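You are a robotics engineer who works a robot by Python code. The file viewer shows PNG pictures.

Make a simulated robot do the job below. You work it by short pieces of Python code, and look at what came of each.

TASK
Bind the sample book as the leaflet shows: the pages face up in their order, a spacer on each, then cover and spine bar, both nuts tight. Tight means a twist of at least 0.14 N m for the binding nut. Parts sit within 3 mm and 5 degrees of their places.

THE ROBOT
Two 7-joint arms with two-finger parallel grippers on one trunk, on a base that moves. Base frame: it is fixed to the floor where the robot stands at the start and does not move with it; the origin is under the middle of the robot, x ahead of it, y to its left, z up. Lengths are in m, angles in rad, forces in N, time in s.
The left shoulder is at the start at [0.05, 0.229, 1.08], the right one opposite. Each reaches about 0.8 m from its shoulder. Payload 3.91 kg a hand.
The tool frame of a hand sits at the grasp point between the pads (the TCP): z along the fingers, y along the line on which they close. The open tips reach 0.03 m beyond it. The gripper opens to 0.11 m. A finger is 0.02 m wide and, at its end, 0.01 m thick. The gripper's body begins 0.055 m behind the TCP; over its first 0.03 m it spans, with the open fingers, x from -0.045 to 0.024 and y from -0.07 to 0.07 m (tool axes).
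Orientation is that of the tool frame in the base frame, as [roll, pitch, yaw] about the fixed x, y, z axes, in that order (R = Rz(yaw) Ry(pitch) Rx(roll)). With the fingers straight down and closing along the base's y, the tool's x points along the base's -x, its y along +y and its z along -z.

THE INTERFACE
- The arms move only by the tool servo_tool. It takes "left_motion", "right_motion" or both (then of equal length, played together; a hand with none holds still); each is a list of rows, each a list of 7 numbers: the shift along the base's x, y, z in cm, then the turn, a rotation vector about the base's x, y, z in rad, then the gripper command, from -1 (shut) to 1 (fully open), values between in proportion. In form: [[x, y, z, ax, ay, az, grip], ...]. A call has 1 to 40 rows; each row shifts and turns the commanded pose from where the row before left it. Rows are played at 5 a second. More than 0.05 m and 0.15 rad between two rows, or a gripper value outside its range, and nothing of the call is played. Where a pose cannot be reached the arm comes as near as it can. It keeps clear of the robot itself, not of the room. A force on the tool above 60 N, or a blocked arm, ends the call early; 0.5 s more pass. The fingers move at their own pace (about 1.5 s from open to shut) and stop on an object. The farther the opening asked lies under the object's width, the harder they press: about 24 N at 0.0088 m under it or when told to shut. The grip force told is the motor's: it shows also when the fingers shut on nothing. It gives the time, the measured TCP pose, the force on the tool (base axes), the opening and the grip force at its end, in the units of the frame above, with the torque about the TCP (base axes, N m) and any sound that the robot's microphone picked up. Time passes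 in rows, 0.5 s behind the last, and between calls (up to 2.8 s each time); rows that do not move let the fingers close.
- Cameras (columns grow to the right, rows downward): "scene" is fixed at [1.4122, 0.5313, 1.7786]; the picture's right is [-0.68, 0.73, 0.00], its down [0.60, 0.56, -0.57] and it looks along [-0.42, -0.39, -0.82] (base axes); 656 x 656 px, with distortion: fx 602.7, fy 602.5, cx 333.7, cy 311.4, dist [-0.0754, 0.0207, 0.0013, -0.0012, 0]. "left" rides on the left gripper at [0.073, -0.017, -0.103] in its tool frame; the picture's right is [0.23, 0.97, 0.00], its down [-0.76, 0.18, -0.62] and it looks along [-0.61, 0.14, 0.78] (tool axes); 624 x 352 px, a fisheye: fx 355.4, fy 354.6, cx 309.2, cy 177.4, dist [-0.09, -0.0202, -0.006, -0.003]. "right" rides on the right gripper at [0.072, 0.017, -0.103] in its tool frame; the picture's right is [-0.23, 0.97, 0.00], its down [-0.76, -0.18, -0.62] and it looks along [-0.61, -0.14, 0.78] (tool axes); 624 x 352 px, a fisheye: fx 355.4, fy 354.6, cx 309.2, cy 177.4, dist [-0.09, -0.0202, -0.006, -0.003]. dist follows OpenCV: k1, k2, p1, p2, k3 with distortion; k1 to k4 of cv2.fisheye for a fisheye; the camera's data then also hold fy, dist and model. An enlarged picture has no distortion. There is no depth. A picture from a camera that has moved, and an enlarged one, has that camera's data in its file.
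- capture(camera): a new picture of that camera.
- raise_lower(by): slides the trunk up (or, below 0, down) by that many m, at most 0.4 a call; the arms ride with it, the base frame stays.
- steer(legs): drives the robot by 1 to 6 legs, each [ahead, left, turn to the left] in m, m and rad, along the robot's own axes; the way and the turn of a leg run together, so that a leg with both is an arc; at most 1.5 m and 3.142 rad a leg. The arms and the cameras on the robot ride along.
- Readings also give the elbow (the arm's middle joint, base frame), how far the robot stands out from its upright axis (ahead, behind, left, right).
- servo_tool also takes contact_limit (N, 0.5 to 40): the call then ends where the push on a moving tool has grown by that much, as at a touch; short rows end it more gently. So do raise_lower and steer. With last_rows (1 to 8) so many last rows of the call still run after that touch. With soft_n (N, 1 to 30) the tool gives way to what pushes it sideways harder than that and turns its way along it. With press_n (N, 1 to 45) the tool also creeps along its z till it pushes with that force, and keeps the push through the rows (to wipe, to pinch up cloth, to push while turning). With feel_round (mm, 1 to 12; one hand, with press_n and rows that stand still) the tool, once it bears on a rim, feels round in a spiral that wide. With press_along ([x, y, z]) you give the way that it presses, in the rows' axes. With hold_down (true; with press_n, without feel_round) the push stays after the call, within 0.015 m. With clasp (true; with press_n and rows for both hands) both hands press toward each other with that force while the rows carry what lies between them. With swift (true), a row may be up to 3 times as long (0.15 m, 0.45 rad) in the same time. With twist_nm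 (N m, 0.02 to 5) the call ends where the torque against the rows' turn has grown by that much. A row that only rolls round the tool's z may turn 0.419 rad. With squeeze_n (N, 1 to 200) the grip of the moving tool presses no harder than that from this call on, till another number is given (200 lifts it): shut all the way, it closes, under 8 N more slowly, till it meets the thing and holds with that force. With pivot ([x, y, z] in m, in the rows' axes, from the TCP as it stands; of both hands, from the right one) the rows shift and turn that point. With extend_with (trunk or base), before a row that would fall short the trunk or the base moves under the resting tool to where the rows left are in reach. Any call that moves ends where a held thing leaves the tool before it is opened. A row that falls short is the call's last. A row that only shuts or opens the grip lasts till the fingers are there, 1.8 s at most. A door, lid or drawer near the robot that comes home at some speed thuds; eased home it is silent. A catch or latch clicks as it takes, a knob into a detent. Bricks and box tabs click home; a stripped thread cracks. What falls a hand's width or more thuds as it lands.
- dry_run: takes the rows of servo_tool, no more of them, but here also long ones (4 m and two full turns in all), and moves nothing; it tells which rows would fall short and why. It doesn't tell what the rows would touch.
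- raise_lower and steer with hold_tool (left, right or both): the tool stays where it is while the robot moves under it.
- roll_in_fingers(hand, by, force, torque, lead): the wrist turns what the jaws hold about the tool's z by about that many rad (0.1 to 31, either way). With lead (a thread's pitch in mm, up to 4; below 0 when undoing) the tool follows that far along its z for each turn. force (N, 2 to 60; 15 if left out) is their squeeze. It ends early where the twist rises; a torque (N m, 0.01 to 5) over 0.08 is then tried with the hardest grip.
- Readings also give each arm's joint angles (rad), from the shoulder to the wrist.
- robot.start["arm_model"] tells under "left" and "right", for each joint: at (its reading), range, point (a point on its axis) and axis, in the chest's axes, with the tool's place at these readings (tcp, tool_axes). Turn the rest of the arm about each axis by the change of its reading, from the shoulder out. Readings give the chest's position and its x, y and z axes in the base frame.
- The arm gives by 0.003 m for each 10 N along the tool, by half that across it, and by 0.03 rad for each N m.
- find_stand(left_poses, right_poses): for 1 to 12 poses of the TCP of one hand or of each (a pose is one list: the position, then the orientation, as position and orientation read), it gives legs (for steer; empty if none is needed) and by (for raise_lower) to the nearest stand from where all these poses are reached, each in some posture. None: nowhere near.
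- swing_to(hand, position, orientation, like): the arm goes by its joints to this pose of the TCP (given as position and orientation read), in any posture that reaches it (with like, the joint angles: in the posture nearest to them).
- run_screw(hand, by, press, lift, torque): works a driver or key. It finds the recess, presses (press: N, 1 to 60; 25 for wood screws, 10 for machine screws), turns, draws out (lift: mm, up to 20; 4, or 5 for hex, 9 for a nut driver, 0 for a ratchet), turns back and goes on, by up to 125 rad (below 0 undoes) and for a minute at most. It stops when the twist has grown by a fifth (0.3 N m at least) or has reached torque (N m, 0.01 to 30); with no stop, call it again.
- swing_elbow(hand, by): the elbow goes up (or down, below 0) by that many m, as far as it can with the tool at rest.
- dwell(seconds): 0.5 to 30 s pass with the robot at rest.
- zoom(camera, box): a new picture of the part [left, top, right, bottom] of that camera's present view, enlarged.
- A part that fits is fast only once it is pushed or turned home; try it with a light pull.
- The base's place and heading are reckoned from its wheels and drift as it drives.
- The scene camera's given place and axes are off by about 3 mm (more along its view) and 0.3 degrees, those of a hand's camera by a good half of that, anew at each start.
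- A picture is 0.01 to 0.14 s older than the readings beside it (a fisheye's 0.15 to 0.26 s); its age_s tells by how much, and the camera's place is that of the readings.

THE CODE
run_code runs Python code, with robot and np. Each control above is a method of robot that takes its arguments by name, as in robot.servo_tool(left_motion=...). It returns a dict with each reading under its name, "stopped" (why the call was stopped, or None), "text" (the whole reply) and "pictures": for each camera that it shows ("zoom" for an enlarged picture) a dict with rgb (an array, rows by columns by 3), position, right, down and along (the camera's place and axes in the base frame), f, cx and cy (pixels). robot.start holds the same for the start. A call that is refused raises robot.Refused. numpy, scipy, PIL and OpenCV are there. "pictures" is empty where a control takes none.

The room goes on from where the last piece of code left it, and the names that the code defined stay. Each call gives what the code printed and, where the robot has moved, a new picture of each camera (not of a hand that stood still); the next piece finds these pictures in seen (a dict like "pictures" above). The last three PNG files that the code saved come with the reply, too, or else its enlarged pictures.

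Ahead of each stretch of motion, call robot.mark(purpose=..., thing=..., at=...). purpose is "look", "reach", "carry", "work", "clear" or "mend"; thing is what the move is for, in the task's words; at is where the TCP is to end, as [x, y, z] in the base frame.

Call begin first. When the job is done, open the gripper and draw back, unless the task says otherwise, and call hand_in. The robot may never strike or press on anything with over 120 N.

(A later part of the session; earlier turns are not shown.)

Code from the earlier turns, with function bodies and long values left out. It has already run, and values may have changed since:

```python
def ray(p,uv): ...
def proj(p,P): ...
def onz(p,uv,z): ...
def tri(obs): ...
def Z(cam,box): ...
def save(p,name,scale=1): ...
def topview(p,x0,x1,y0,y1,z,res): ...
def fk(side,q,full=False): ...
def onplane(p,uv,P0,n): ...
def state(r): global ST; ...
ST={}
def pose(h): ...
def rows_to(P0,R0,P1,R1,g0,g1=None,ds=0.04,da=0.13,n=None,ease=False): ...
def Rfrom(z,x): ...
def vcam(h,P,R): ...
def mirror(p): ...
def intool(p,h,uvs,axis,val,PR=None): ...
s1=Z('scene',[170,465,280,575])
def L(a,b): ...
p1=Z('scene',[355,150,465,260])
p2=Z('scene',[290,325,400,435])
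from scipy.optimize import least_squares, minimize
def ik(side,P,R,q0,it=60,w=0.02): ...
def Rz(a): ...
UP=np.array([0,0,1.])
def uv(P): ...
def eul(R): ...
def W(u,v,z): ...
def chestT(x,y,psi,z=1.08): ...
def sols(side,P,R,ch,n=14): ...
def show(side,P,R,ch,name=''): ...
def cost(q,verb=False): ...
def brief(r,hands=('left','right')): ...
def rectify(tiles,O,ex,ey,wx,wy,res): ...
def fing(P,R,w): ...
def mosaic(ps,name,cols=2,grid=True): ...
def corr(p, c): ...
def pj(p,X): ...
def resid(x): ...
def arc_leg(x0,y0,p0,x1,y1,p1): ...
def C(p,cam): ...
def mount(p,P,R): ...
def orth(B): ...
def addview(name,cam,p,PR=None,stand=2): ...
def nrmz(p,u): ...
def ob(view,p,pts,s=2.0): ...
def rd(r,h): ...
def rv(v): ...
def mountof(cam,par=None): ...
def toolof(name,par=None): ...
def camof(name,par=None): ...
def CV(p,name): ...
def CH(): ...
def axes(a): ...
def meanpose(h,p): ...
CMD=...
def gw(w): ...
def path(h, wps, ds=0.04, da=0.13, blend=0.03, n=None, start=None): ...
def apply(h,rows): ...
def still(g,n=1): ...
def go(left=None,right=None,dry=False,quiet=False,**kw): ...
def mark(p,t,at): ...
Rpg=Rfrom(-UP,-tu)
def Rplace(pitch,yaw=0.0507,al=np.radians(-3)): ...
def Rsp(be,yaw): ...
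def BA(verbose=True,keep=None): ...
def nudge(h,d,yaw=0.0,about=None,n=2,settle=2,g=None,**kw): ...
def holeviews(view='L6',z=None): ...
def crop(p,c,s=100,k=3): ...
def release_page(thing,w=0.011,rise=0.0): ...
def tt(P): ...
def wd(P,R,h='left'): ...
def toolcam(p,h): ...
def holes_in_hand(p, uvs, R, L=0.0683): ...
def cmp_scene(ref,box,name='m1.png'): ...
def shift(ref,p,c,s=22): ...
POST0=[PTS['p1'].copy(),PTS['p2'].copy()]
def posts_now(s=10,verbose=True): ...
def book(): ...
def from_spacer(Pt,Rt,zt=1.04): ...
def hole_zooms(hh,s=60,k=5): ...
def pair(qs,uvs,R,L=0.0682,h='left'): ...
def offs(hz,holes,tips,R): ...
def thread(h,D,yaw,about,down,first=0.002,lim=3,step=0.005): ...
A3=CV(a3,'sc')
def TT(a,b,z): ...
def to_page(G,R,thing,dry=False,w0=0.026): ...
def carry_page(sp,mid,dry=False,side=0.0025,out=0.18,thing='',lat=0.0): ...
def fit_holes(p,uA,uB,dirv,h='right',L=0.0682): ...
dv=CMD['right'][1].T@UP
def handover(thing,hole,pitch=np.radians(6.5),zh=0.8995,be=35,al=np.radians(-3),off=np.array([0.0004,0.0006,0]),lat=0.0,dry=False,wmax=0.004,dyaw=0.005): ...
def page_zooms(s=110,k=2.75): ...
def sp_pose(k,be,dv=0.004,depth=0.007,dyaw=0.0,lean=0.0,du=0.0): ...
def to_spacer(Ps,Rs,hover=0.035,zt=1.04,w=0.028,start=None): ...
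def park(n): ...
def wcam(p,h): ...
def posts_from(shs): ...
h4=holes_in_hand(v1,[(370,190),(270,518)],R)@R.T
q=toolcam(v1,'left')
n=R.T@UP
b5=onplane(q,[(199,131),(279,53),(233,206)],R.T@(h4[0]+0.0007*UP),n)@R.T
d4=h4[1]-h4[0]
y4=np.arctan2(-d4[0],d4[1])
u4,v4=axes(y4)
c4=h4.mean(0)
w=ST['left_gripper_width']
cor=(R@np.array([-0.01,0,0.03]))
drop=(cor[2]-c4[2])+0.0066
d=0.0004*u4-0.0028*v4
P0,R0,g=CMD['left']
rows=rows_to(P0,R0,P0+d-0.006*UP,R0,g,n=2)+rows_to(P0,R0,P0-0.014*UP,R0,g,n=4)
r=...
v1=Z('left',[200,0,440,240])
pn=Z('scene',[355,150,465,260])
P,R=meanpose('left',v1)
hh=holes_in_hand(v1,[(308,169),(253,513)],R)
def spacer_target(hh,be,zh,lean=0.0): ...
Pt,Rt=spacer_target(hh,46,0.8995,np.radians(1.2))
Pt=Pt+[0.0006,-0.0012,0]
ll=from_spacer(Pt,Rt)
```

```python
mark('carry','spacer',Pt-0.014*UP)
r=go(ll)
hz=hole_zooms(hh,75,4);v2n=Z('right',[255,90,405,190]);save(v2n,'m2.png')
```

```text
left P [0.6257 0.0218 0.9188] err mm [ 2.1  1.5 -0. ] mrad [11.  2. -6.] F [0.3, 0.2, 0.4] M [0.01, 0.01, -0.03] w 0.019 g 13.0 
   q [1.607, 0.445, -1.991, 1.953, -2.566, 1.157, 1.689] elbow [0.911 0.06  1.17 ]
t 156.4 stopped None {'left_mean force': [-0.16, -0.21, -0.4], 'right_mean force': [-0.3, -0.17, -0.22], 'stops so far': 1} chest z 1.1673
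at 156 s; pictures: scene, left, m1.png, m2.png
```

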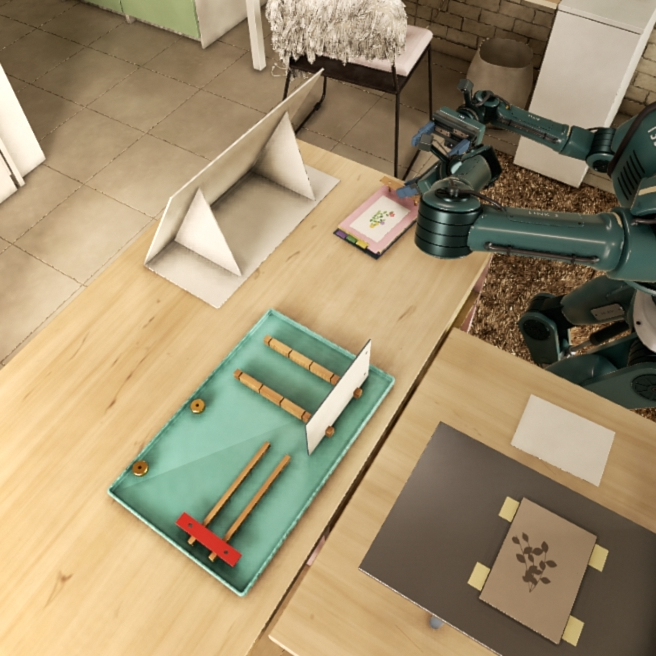

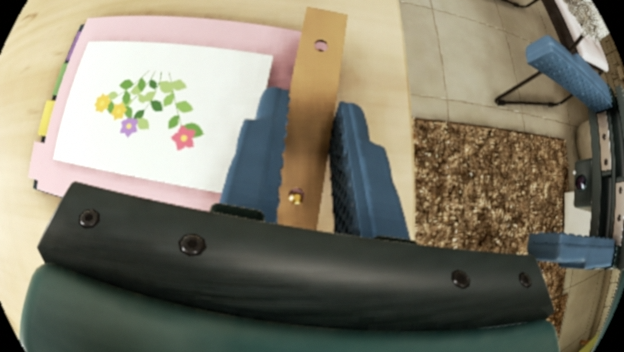

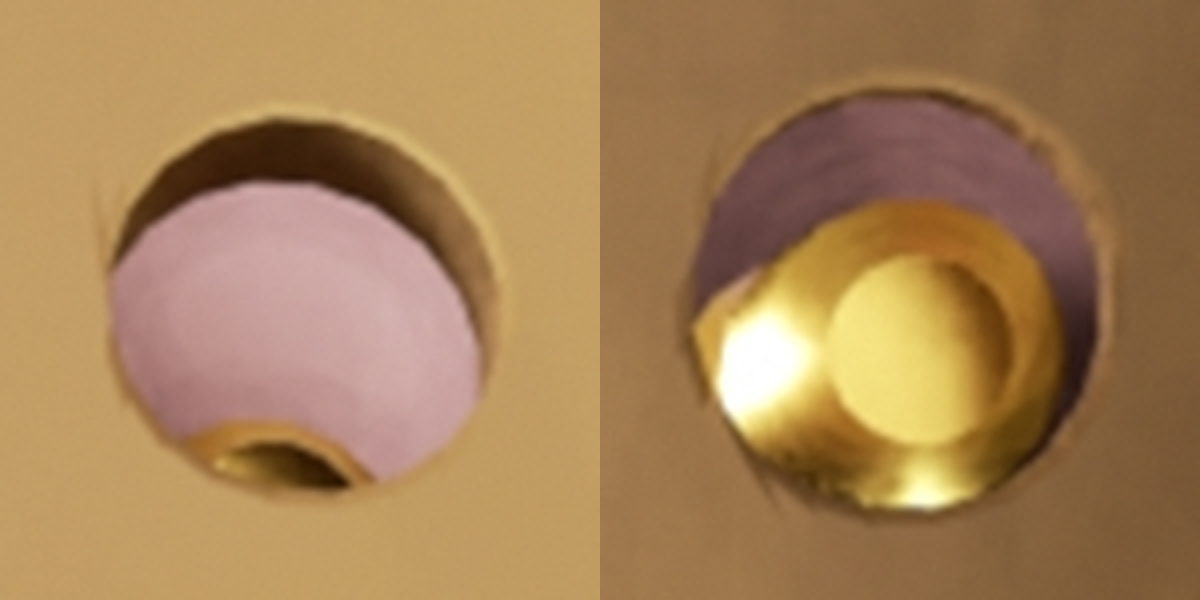

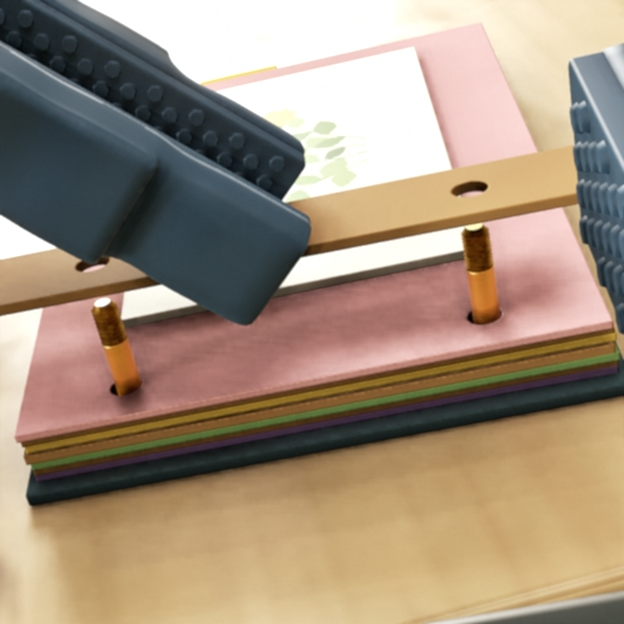

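```python
D,yw,Hh=offs(hz,[(304,306),(303,296)],[(264,527),(321,349)],CMD['left'][1])
about=CMD['left'][0]+CMD['left'][1]@Hh.mean(0)
down=-D[2]+0.0102;print(down)
r=thread('left',D,yw,about,down,first=0.002,lim=4.5)
v1=Z('left',[220,0,420,220]);v2n=Z('right',[255,90,405,190]);mosaic([v1,v2n],'m1.png')
```

```text
tips - holes (mm) [[-0.58, 0.18, -6.69], [-1.07, 0.15, -6.69]]
yaw 0.007171366178841773
0.016889199490459132
left P [0.6238 0.0231 0.9027] err mm [1.1 2.6 0.7] mrad [11.  0. -3.] F [-0.2, -0.7, -0.1] M [0.01, 0.02, 0.01] w 0.019 g 12.3 
   q [1.564, 0.428, -2.0, 1.929, -2.609, 1.161, 1.712] elbow [0.905 0.059 1.155]
t 157.8 stopped None {'stops so far': 1} chest z 1.1674
at 158 s; pictures: scene, left, m1.png
```

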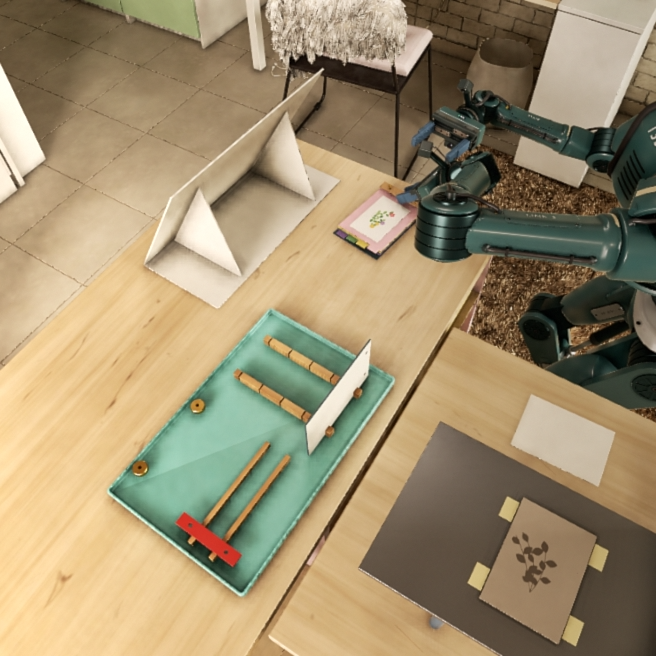

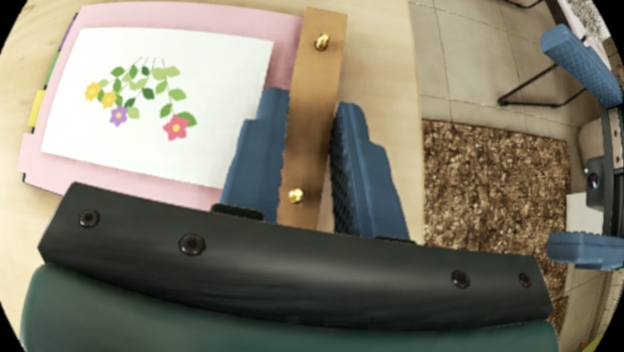

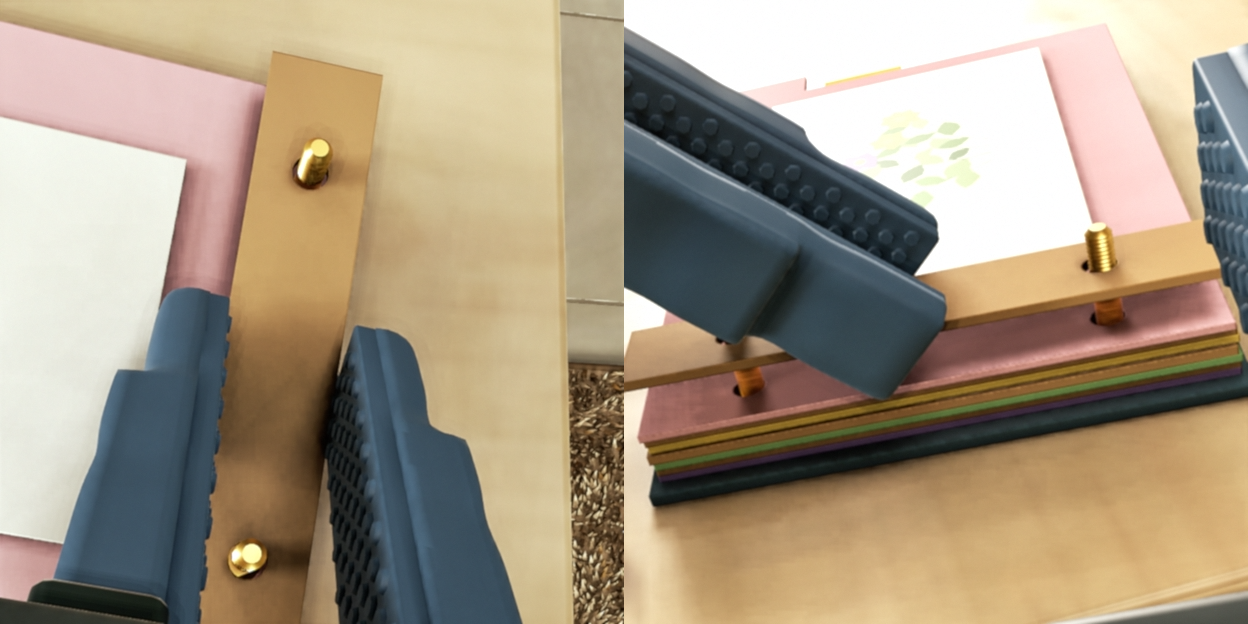

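```python
P2c=CV(p2,'sc')
print(tt(onz(P2c,[(462,295)],0.8628)),tt(onz(P2c,[(479,84),(470,79)],0.977)),tt(onz(A3,[(379,634)],0.8628)),tt(onz(A3,[(369,526),(363,521)],0.977)))
G=TT(1.0987-0.001,0.0625,0.979)
to_page(G,Rpg,'cover',dry=True)
```

```text
[[1.0181 0.0649 0.8628]] [[1.0184 0.0648 0.977 ]
 [1.0184 0.062  0.977 ]] [[1.1945 0.064  0.8628]] [[1.1952 0.0649 0.977 ]
 [1.1947 0.0616 0.977 ]]
20 every row is in reach
at 158 s; pictures: scene
```

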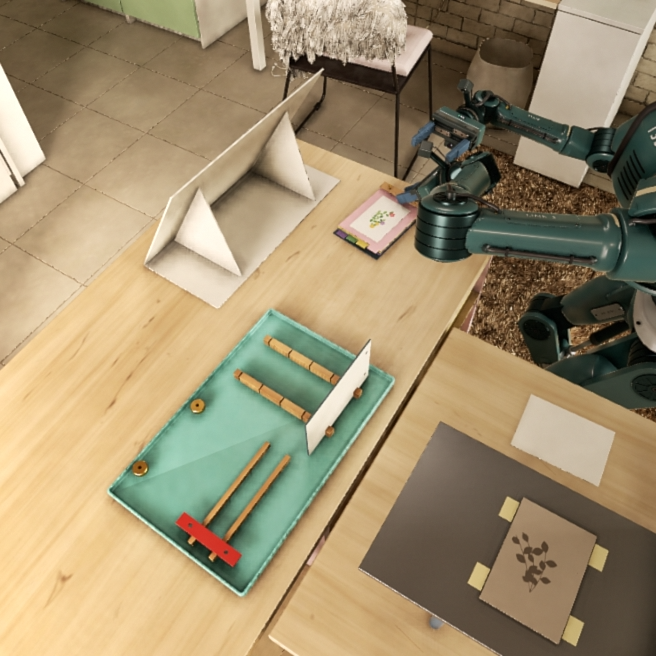

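```python
G=TT(1.0980,0.063,0.979)
r=to_page(G,Rpg,'cover')
pn=Z('scene',[355,150,465,260]);print(shift(p1,pn,(421,371),8),shift(p1,pn,(205,214),8),shift(p1,pn,(359,299),6))
```

```text
t 158.4 stopped None {'left_mean force': [0.18, -0.25, 0.63], 'right_mean force': [-0.01, -0.21, 0.02], 'stops so far': 1} chest z 1.1673
left P [1.0747 0.236  0.9799] err mm [0.1 2.1 0.9] mrad [ 6. -5. -3.] F [-0.7, -0.4, 0.6] M [-0.02, -0.01, -0.02] w 0.0181 g 0.1 
   q [2.101, 1.468, -2.126, 1.559, -1.525, 1.55, -1.569] elbow [1.095 0.304 1.176]
right P [ 0.6039 -0.0006  0.9748] err mm [ 0.6 -0.2 -0.2] mrad [-0. -0.  2.] F [-0.3, 0.9, -0.2] M [0.02, -0.01, 0.01] w 0.0397 g 0.1 
   q [0.494, 0.147, -0.386, 1.45, -1.372, 1.028, -1.265] elbow [0.297 0.176 0.9  ]
t 162.9 stopped None {'stops so far': 1} chest z 1.1596
left P [1.0745 0.2359 0.9797] err mm [-0.1  2.   0.7] mrad [ 4. -5. -5.] F [-0.3, -0.9, 0.3] M [-0.01, -0.02, 0.03] w 0.0027 g 24.3 
   q [2.101, 1.47, -2.124, 1.56, -1.525, 1.548, -1.569] elbow [1.095 0.304 1.176]
t 163.6 stopped None {'left_mean force': [0.03, -0.52, 0.0], 'right_mean force': [0.12, -0.15, -0.23], 'stops so far': 1} chest z 1.1596
(array([ 3.5 , -2.75]), 0.978615939617157) (array([ 2.75, -2.25]), 0.8394300937652588) (array([ 3. , -2.5]), 0.665450394153595)
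at 164 s; pictures: scene, right, left, 423_zoom.png
```

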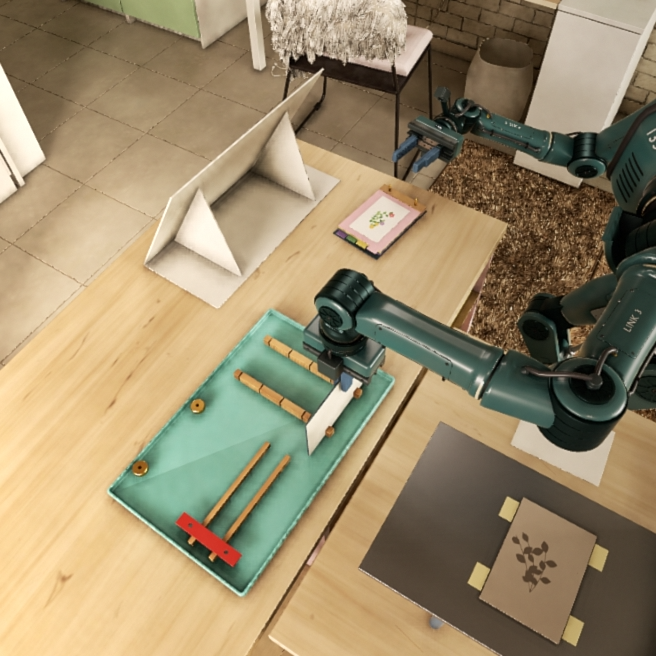

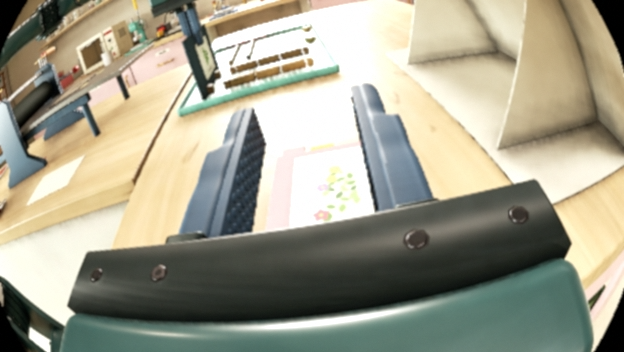

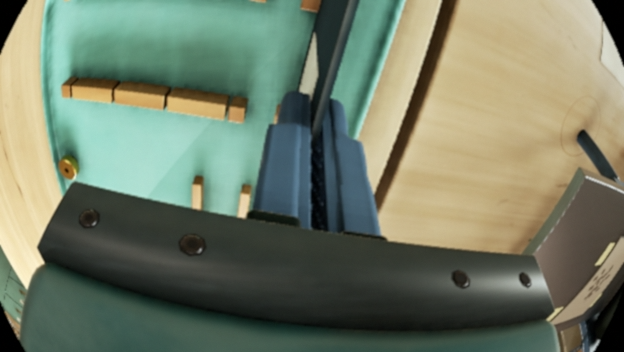

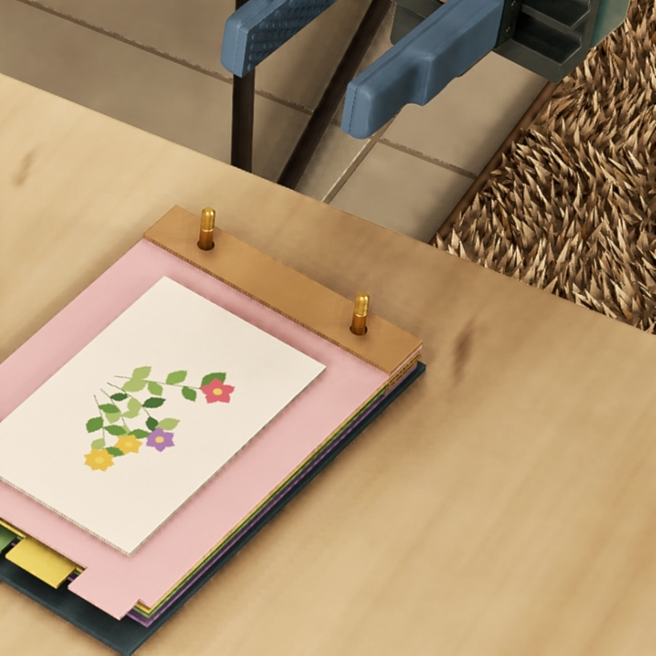

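```python
POST=posts_from([(2.75,-2.25),(3.0,-2.5)]);print(book())
kw=dict(side=-0.0005,out=0.07,lat=-0.0022)
carry_page(0.0775,0.0592,dry=True,**kw)
r=carry_page(0.0775,0.0592,thing='cover',**kw)
h1c=Z('right',[200,0,420,220]);hB_=Z('right',[270,30,330,90]);hA_=Z('right',[295,150,355,210]);save(h1c,'m1.png')
def bright(p,g=0.5):
    q=dict(p);q['rgb']=(255*(p['rgb']/255.)**g).astype(np.uint8);return q
mosaic([bright(hB_),bright(hA_)],'m2.png')
```

```text
(array([0.6249, 0.0002, 0.8938]), np.float64(0.053156574771821216))
21 every row is in reach
left P [0.6918 0.0041 1.0342] err mm [1.  2.3 0. ] mrad [  9. -10.   3.] F [0.5, -0.5, 0.0] M [-0.01, 0.0, 0.0] w 0.0027 g 24.0 
   q [1.916, 0.367, -1.92, 1.319, -1.206, 1.459, -0.874] elbow [0.884 0.067 1.254]
t 167.9 stopped None {'stops so far': 1} chest z 1.1594
at 168 s; pictures: scene, left, m1.png, m2.png
```

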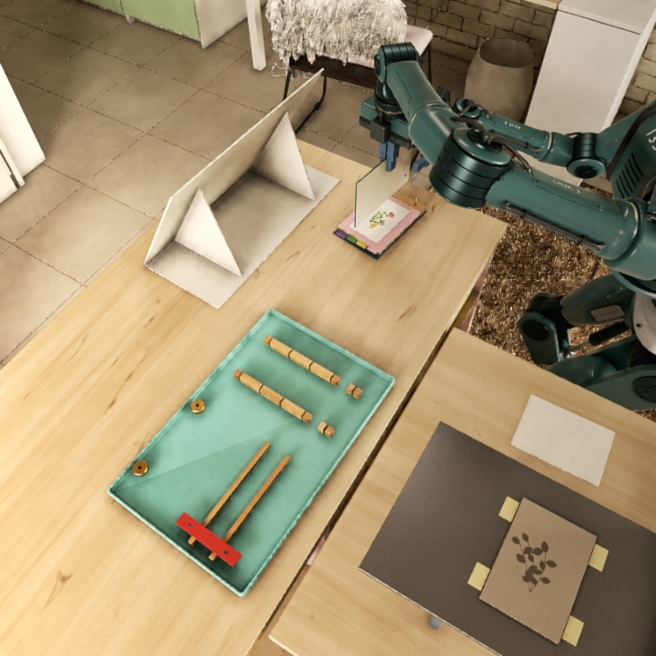

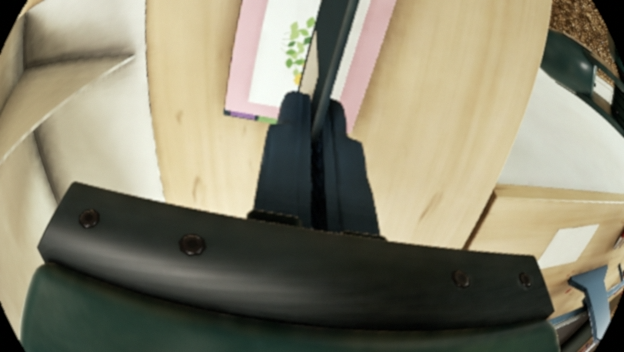

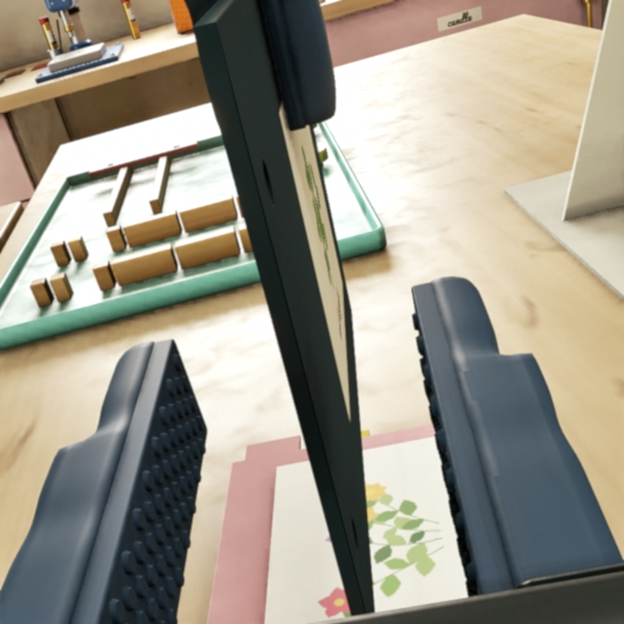

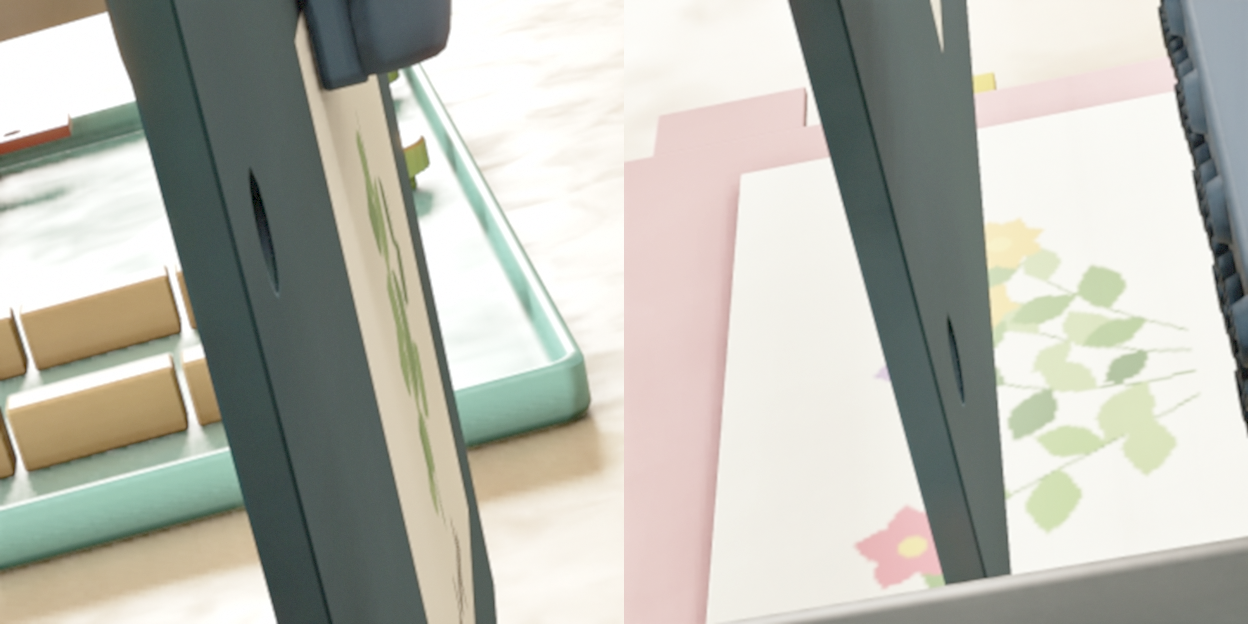

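```python
dv2=rv([0,-0.003,0])@UP;dv2=CMD['right'][1].T@dv2
qa,qb=toolcam(hA_,'right'),toolcam(hB_,'right')
s=least_squares(lambda m:np.r_[proj(qa,[m-dv2*0.0341])[0]-[332,360],proj(qb,[m+dv2*0.0341])[0]-[265,233]],np.array([0,0,0.02]),x_scale=0.01);print(s.x*1000,s.fun)
hy=fit_holes(h1c,(355,533),(268,183),dv)
```

```text
[-1.7193  2.2006 25.6397] [ 2.8602 -0.7211 -2.192   0.5527]
holes in hand [-2.   2.1 26.4] res [ 0.6 -0.1 -0.4  0.1]
at 168 s; pictures: none, as the robot has not moved
```

```python
hole=np.array([-0.0004,0,0.0235])
kw=dict(lat=0.0,pitch=np.radians(4.2),dyaw=-0.001,zh=0.8990,wmax=0.005)
handover('cover',hole,dry=True,**kw)
r=handover('cover',hole,**kw)
hz=page_zooms();mosaic([bright(p,0.55) for p in hz],'m1.png');u3=Z('right',[190,0,320,110]);save(bright(u3,0.7),'m2.png')
```

```text
17 every row is in reach
right P [ 0.604  -0.0008  0.9749] err mm [ 0.7 -0.4 -0.1] mrad [ 1.  1. -0.] F [0.1, -1.3, -0.9] M [0.06, 0.0, -0.02] w 0.0026 g 23.8 
   q [0.496, 0.147, -0.386, 1.454, -1.374, 1.026, -1.26] elbow [0.298 0.175 0.898]
t 168.9 stopped None {'left_mean force': [-0.23, 0.19, -0.1], 'right_mean force': [0.16, 0.17, -0.09], 'stops so far': 1} chest z 1.1594
left F [-0.1, 0.3, -1.6] [-0.03, 0.04, 0.02]
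left P [0.612  0.013  0.9948] err mm [-0.3  1.4 -0.2] mrad [11.  5. -1.] F [0.0, 0.4, -0.1] M [0.02, 0.01, 0.01] w 0.07 g 0.1 
   q [2.035, 0.321, -2.126, 1.868, -1.911, 0.948, 1.531] elbow [0.876 0.075 1.285]
right P [ 0.6021 -0.0021  0.9012] err mm [ 0.1 -0.9  0.5] mrad [-2. -0. -1.] F [0.0, -0.5, 0.0] M [-0.03, 0.06, -0.02] w 0.0023 g 24.3 
   q [0.487, 0.112, -0.367, 1.274, -1.445, 1.143, -2.967] elbow [0.307 0.177 0.897]
t 173.5 stopped None {'left_mean force': [-0.55, 0.04, 0.1], 'right_mean force': [-0.17, -0.17, 0.19], 'stops so far': 1} chest z 1.1593
at 174 s; pictures: scene, right, left, m1.png, m2.png
```

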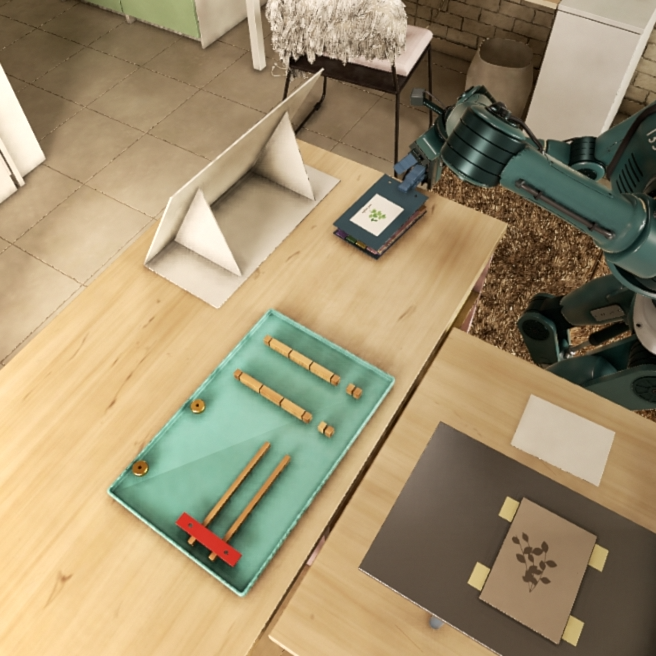

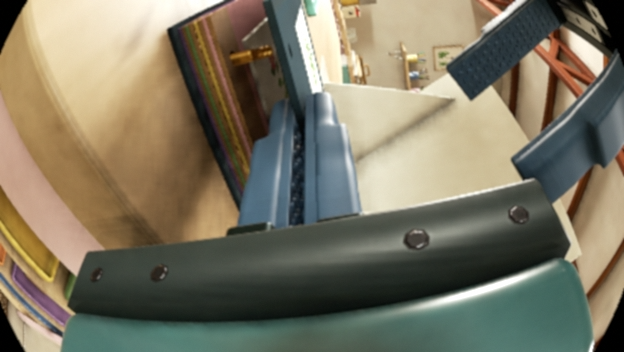

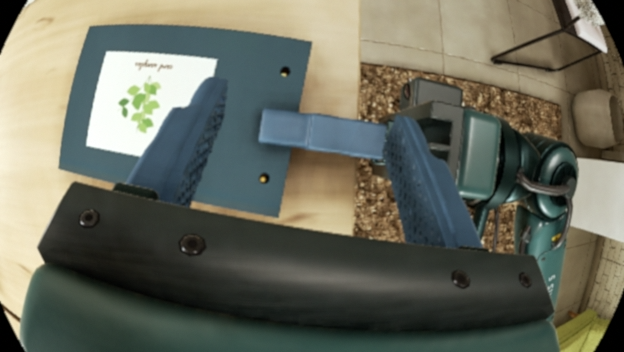

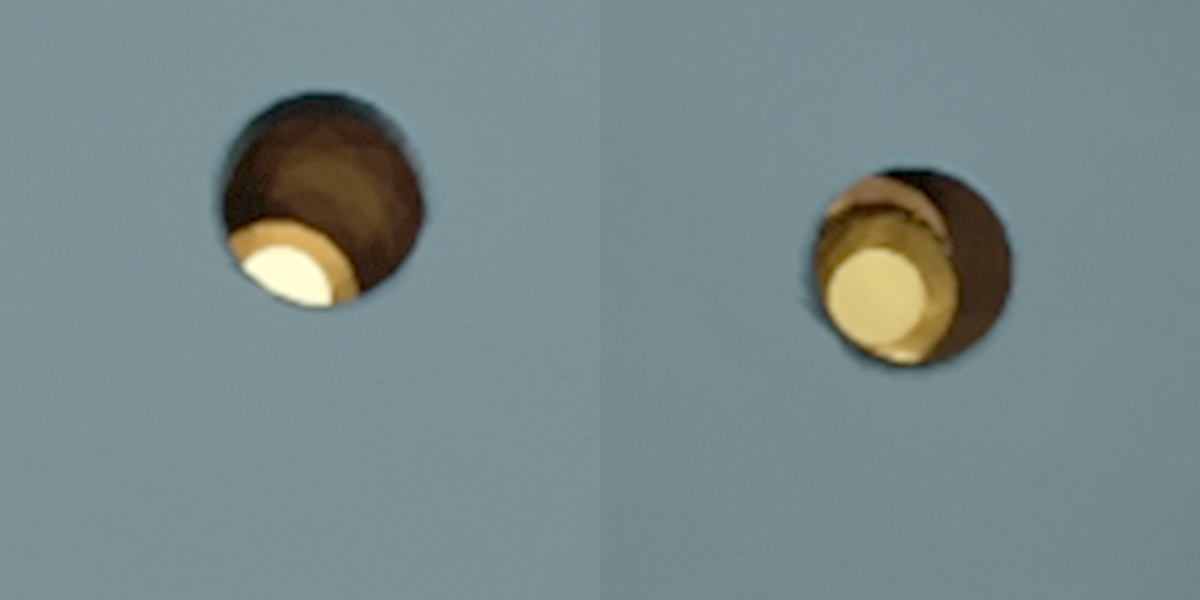

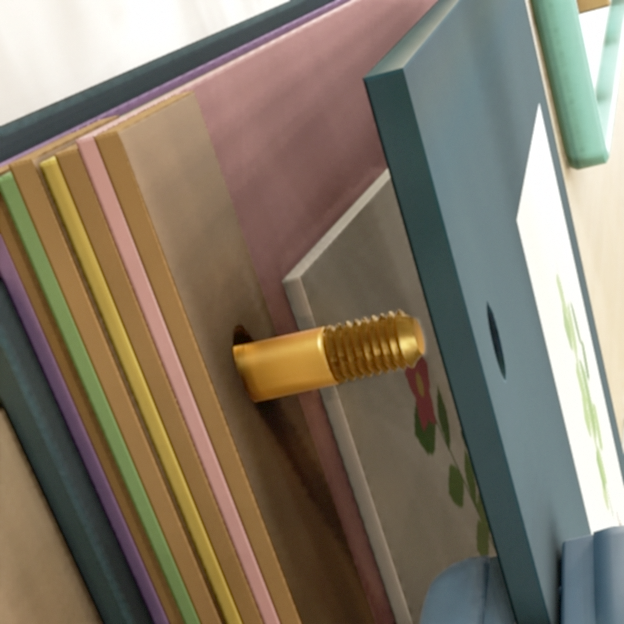

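```python
D,yw,Hh=offs(hz,[(322,199),(313,266)],[(282,295),(275,296)],CMD['left'][1])
about=CMD['right'][0]+CMD['right'][1]@hole
down=-D[2]+0.0018;print(down)
r=thread('right',D,yw,about,down,first=0.001,step=0.003,lim=4)
hz=page_zooms();mosaic([bright(p,0.55) for p in hz],'m1.png');u3=Z('right',[190,0,350,160]);save(bright(u3,0.7),'m2.png')
```

```text
tips - holes (mm) [[0.49, 1.69, -6.44], [0.81, 1.71, -6.44]]
yaw -0.004690148015464524
0.008239081234634649
right P [0.6035 0.0004 0.8917] err mm [ 0.9 -0.2 -0.8] mrad [-2. -0.  4.] F [0.2, 0.3, 0.2] M [0.03, 0.0, -0.02] w 0.0023 g 23.3 
   q [0.478, 0.106, -0.368, 1.255, -1.442, 1.143, -2.993] elbow [0.31  0.177 0.894]
t 174.7 stopped None {'stops so far': 1} chest z 1.1593
at 175 s; pictures: scene, right, m1.png, m2.png
```

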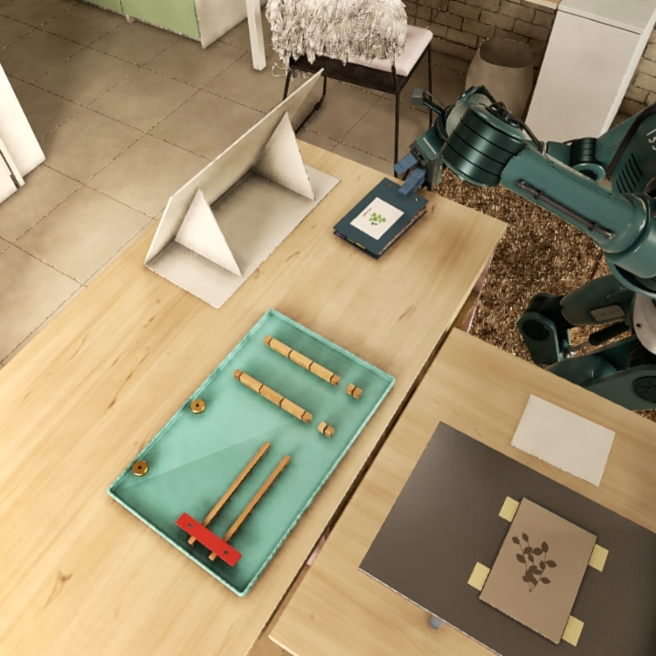

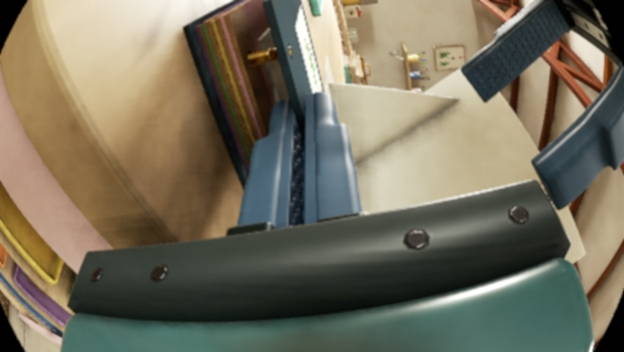

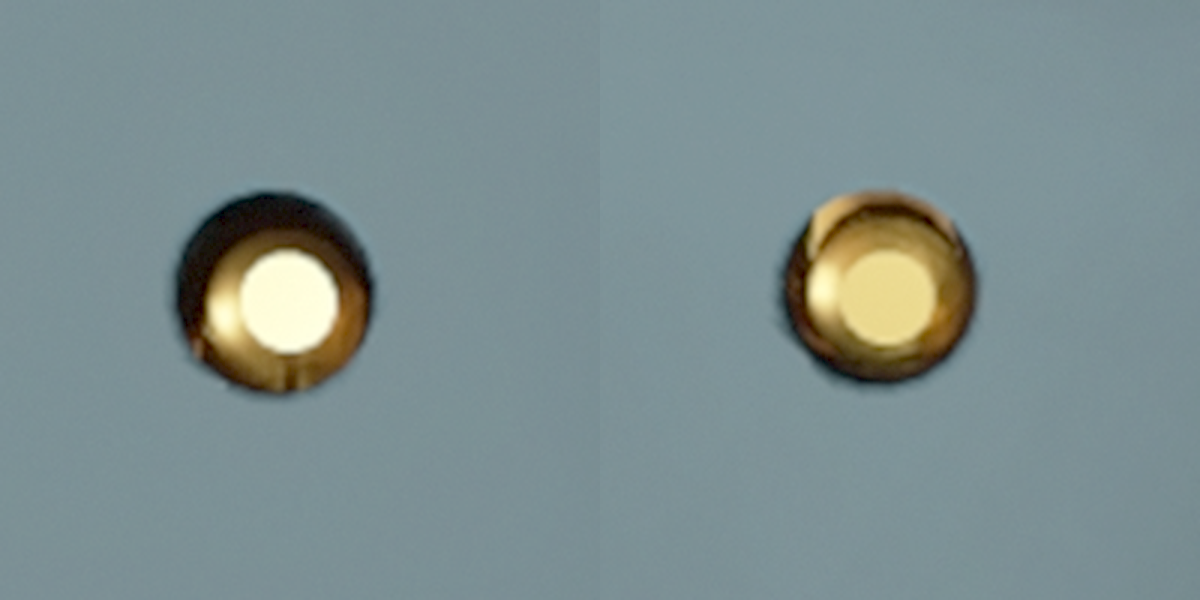

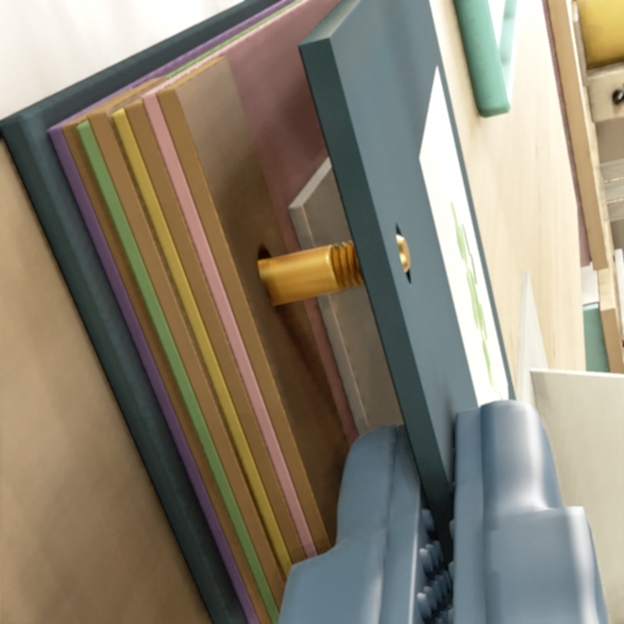

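```python
P,R,_=CMD['right'];a=R[:,2].copy();a[2]=0;a/=np.linalg.norm(a);w=0.0062
mark('clear','cover',P-0.045*a)
rows=still(gw(w),2)+[list(map(float,np.r_[-a*s*100,0,0,0,gw(w)])) for s in(0.002,0.004,0.005,0.005,0.006,0.007,0.008,0.008)]+still(gw(w),2)
r=go(right=rows)
u3=Z('right',[150,0,330,150]);u5=Z('left',[50,10,340,230]);mosaic([bright(u3,0.7),u5],'m1.png')
s1n=Z('scene',[170,465,280,575])
for c in((127,355),(336,512)): print(shift(s1,s1n,c,18))
```

```text
right P [ 0.5585 -0.0048  0.8919] err mm [ 0.7 -0.9 -0.6] mrad [-1. -3. -2.] F [2.2, -0.1, 3.2] M [0.0, -0.11, 0.05] w 0.0066 g 0.2 
   q [0.438, 0.176, -0.304, 1.306, -1.405, 1.21, -2.993] elbow [0.288 0.188 0.891]
t 177.3 stopped None {'left_mean force': [-0.19, -0.14, 0.03], 'right_mean force': [1.41, 0.53, 2.15], 'stops so far': 1} chest z 1.1598
(array([0.5, 2. ]), 0.9676201343536377)
(array([0., 3.]), 0.988260805606842)
at 177 s; pictures: scene, right, m1.png
```

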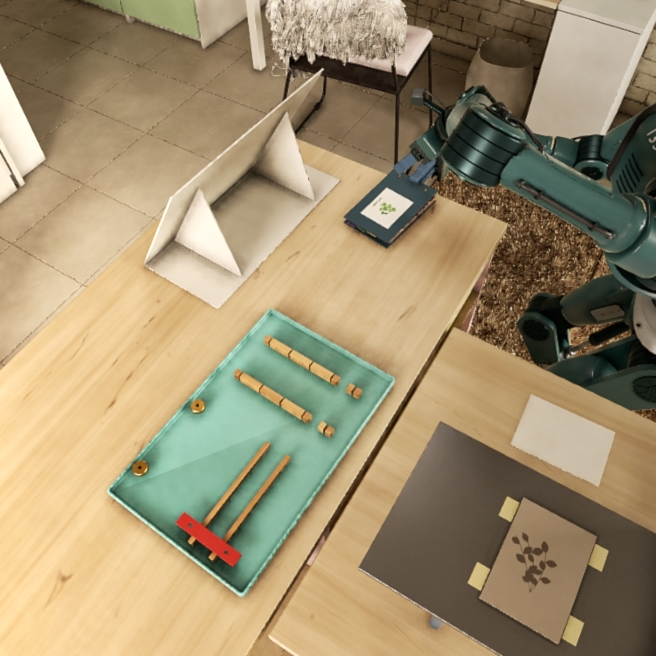

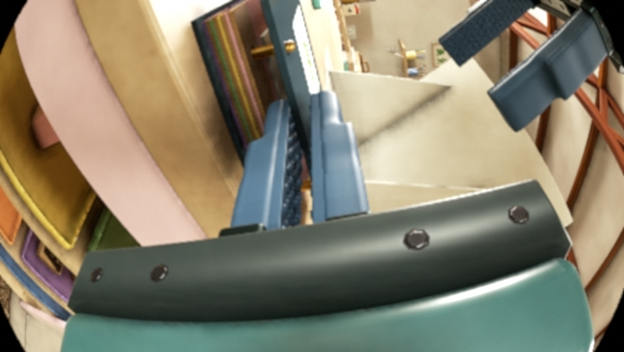

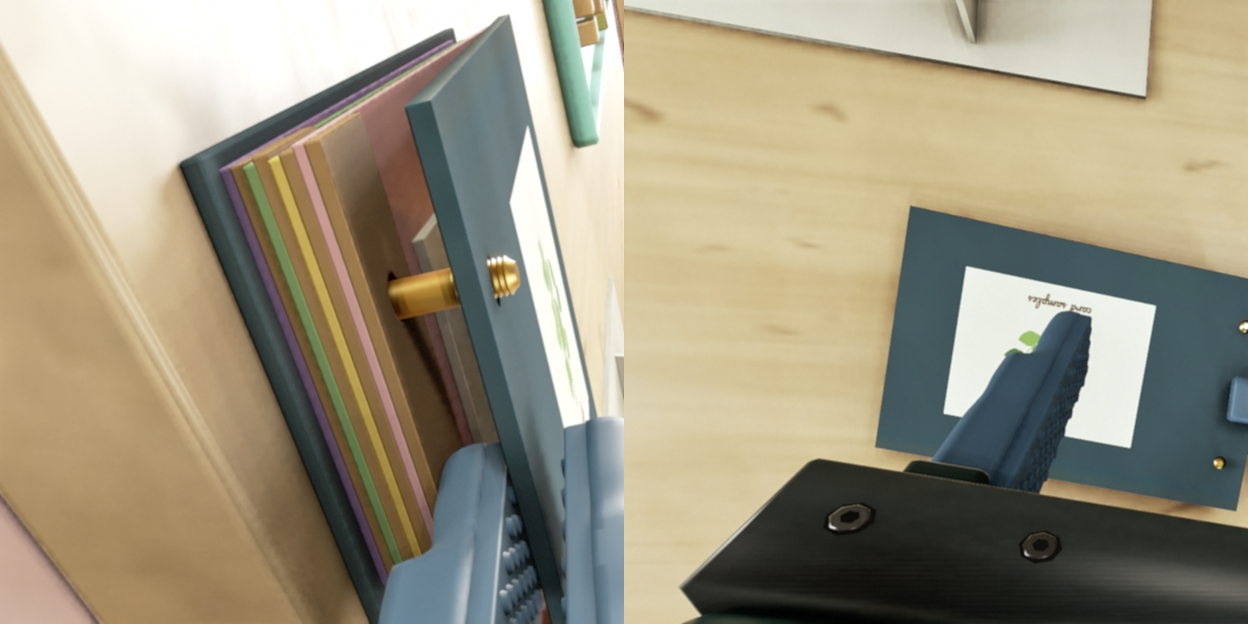

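```python
pn=Z('scene',[355,150,465,260]);save(pn,'m1.png')
u5=Z('left',[280,30,480,230]);save(u5,'m2.png')
```

```text
at 177 s; pictures: m1.png, m2.png
```

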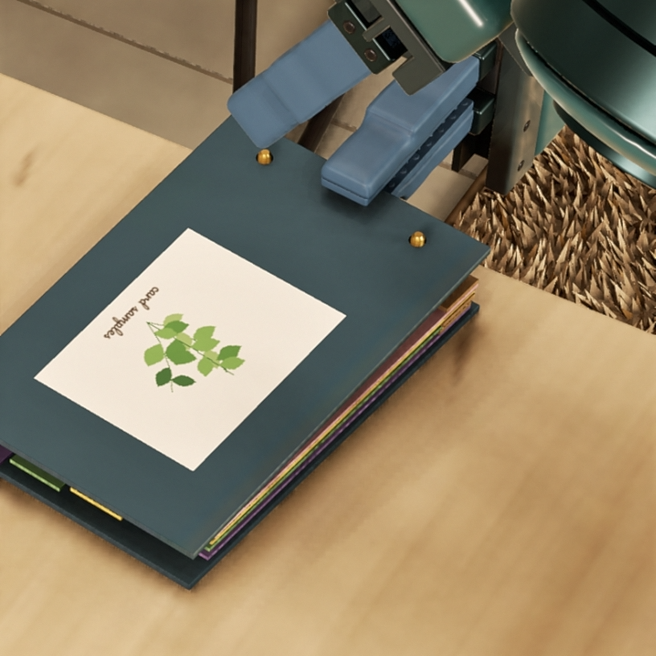

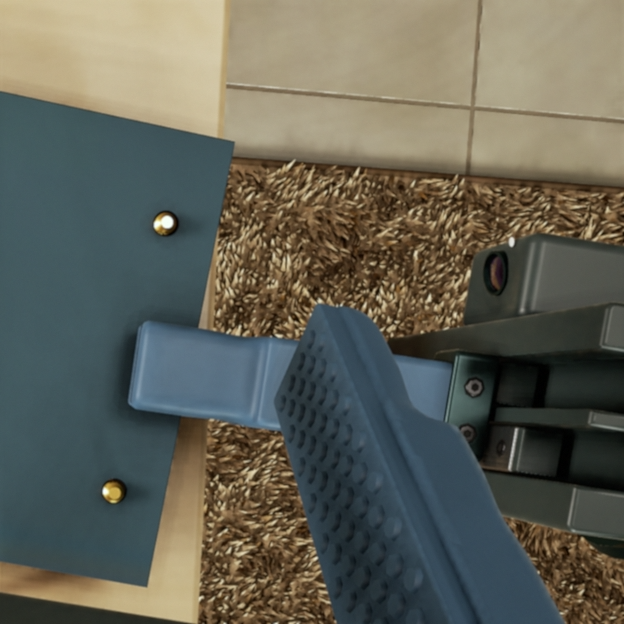

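```python
Pn=posts_from([(59,-60),(59,-63)]);print(Pn,(Pn[0]+Pn[1])/2-(POST0[0]+POST0[1])/2)
P,R,g=CMD['right']
mark('mend','sample book',P+0.043*a)
rows=[list(map(float,np.r_[a*s*100,0,0,0,g])) for s in(0.003,0.006,0.008,0.008,0.008,0.006,0.004)]+still(g,2)
r=go(right=rows,contact_limit=10)
pn=Z('scene',[355,150,465,260]);save(pn,'m1.png')
u3=Z('right',[190,0,350,160]);save(bright(u3,0.7),'m2.png')
```

```text
[array([ 0.5892, -0.038 ,  0.8938]), array([0.5852, 0.0299, 0.8938])] [-0.0393 -0.0043  0.    ]
right P [ 0.6015 -0.001   0.8911] err mm [ 0.9 -1.4 -1.4] mrad [-3. -1. -2.] F [-2.2, 0.4, 2.5] M [0.0, -0.05, -0.01] w 0.0066 g 0.1 
   q [0.471, 0.105, -0.358, 1.262, -1.447, 1.145, -2.991] elbow [0.31  0.181 0.895]
t 179.8 stopped None {'left_mean force': [-0.4, 0.2, 0.25], 'right_mean force': [-1.93, -0.63, 2.81], 'stops so far': 1} chest z 1.1598
at 180 s; pictures: scene, right, m1.png, m2.png
```

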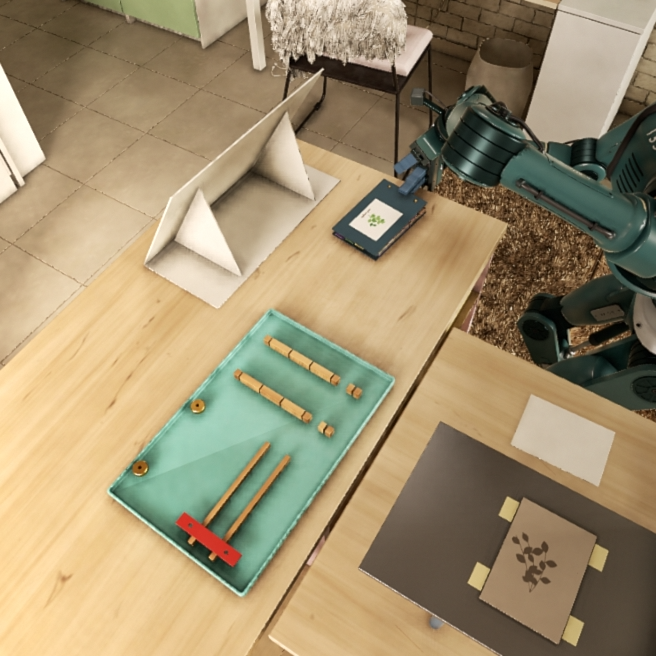

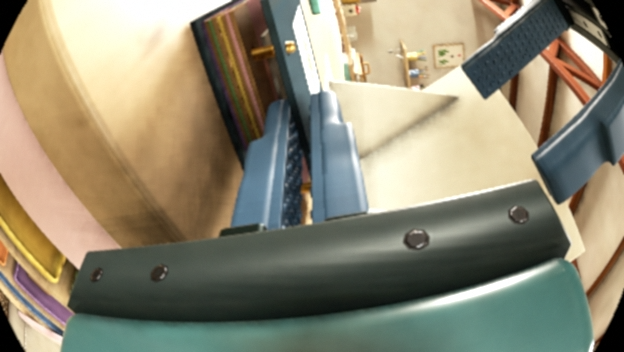

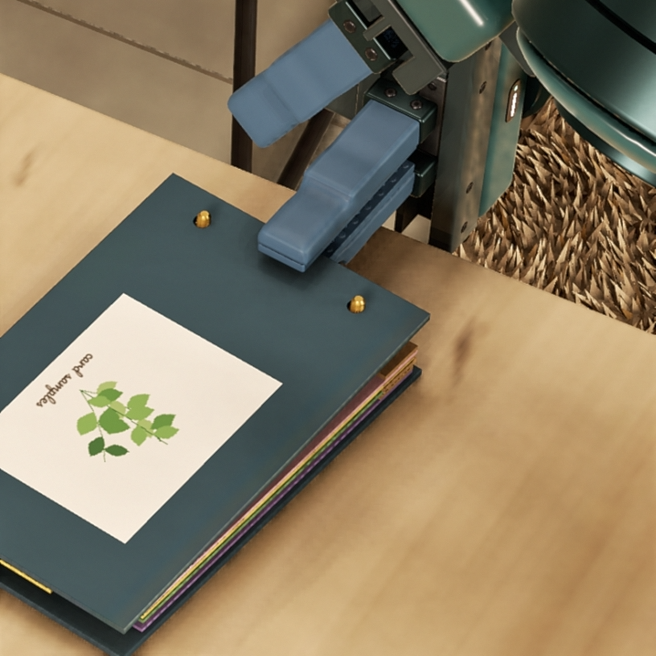

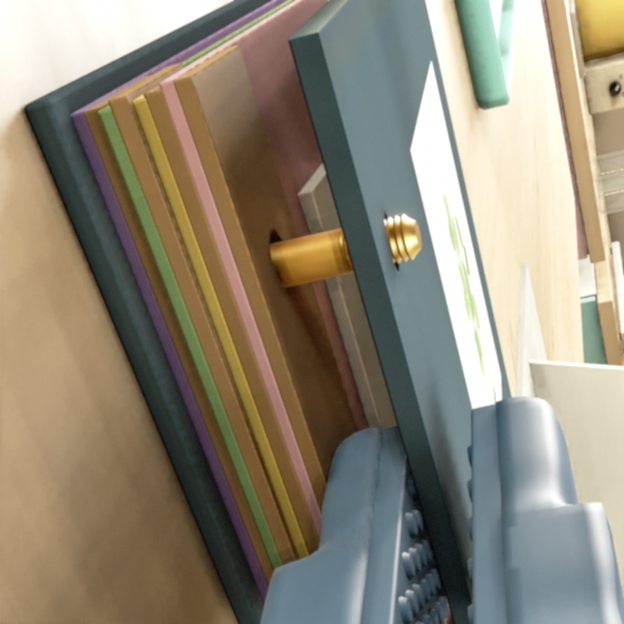

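```python
mark('clear','cover',CMD['right'][0]-0.04*a+0.002*UP)
r=nudge('right',0.0022*UP-0.001*a,n=1,settle=3)
F=np.array(r['right_mean force']);print(F)
u3=Z('right',[190,0,350,160]);save(bright(u3,0.7),'m2.png')
if np.linalg.norm(F)<0.7:
    rows=[list(map(float,np.r_[-a*s*100,0,0,0,g])) for s in(0.003,0.005,0.006,0.006,0.007,0.007,0.006)]+still(g,2)
    r=go(right=rows,contact_limit=1.8)
u3=Z('right',[150,0,330,150]);save(bright(u3,0.7),'m3.png')
pn=Z('scene',[355,150,465,260]);save(pn,'m1.png')
```

```text
right P [ 0.6022 -0.0012  0.8925] err mm [ 2.6 -1.5 -2.2] mrad [-3. -1. -2.] F [-0.2, -0.9, -0.1] M [-0.03, 0.0, -0.02] w 0.0072 g 0.4 
   q [0.471, 0.106, -0.36, 1.267, -1.45, 1.143, -2.985] elbow [0.308 0.181 0.892]
t 180.6 stopped None {'left_mean force': [-0.19, -0.02, -0.14], 'right_mean force': [-0.16, -0.26, 0.02], 'stops so far': 1} chest z 1.1597
[-0.16 -0.26  0.02]
right P [ 0.5613 -0.004   0.894 ] err mm [ 1.5 -0.3 -0.7] mrad [-3. -1. -2.] F [-0.6, 0.3, 0.1] M [-0.01, 0.0, -0.01] w 0.0072 g 0.2 
   q [0.44, 0.185, -0.319, 1.318, -1.4, 1.194, -2.981] elbow [0.282 0.191 0.887]
t 182.8 stopped None {'left_mean force': [-0.1, -0.05, 0.06], 'right_mean force': [0.23, 0.15, 0.17], 'stops so far': 1} chest z 1.1597
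at 183 s; pictures: scene, right, m2.png, m3.png, m1.png
```

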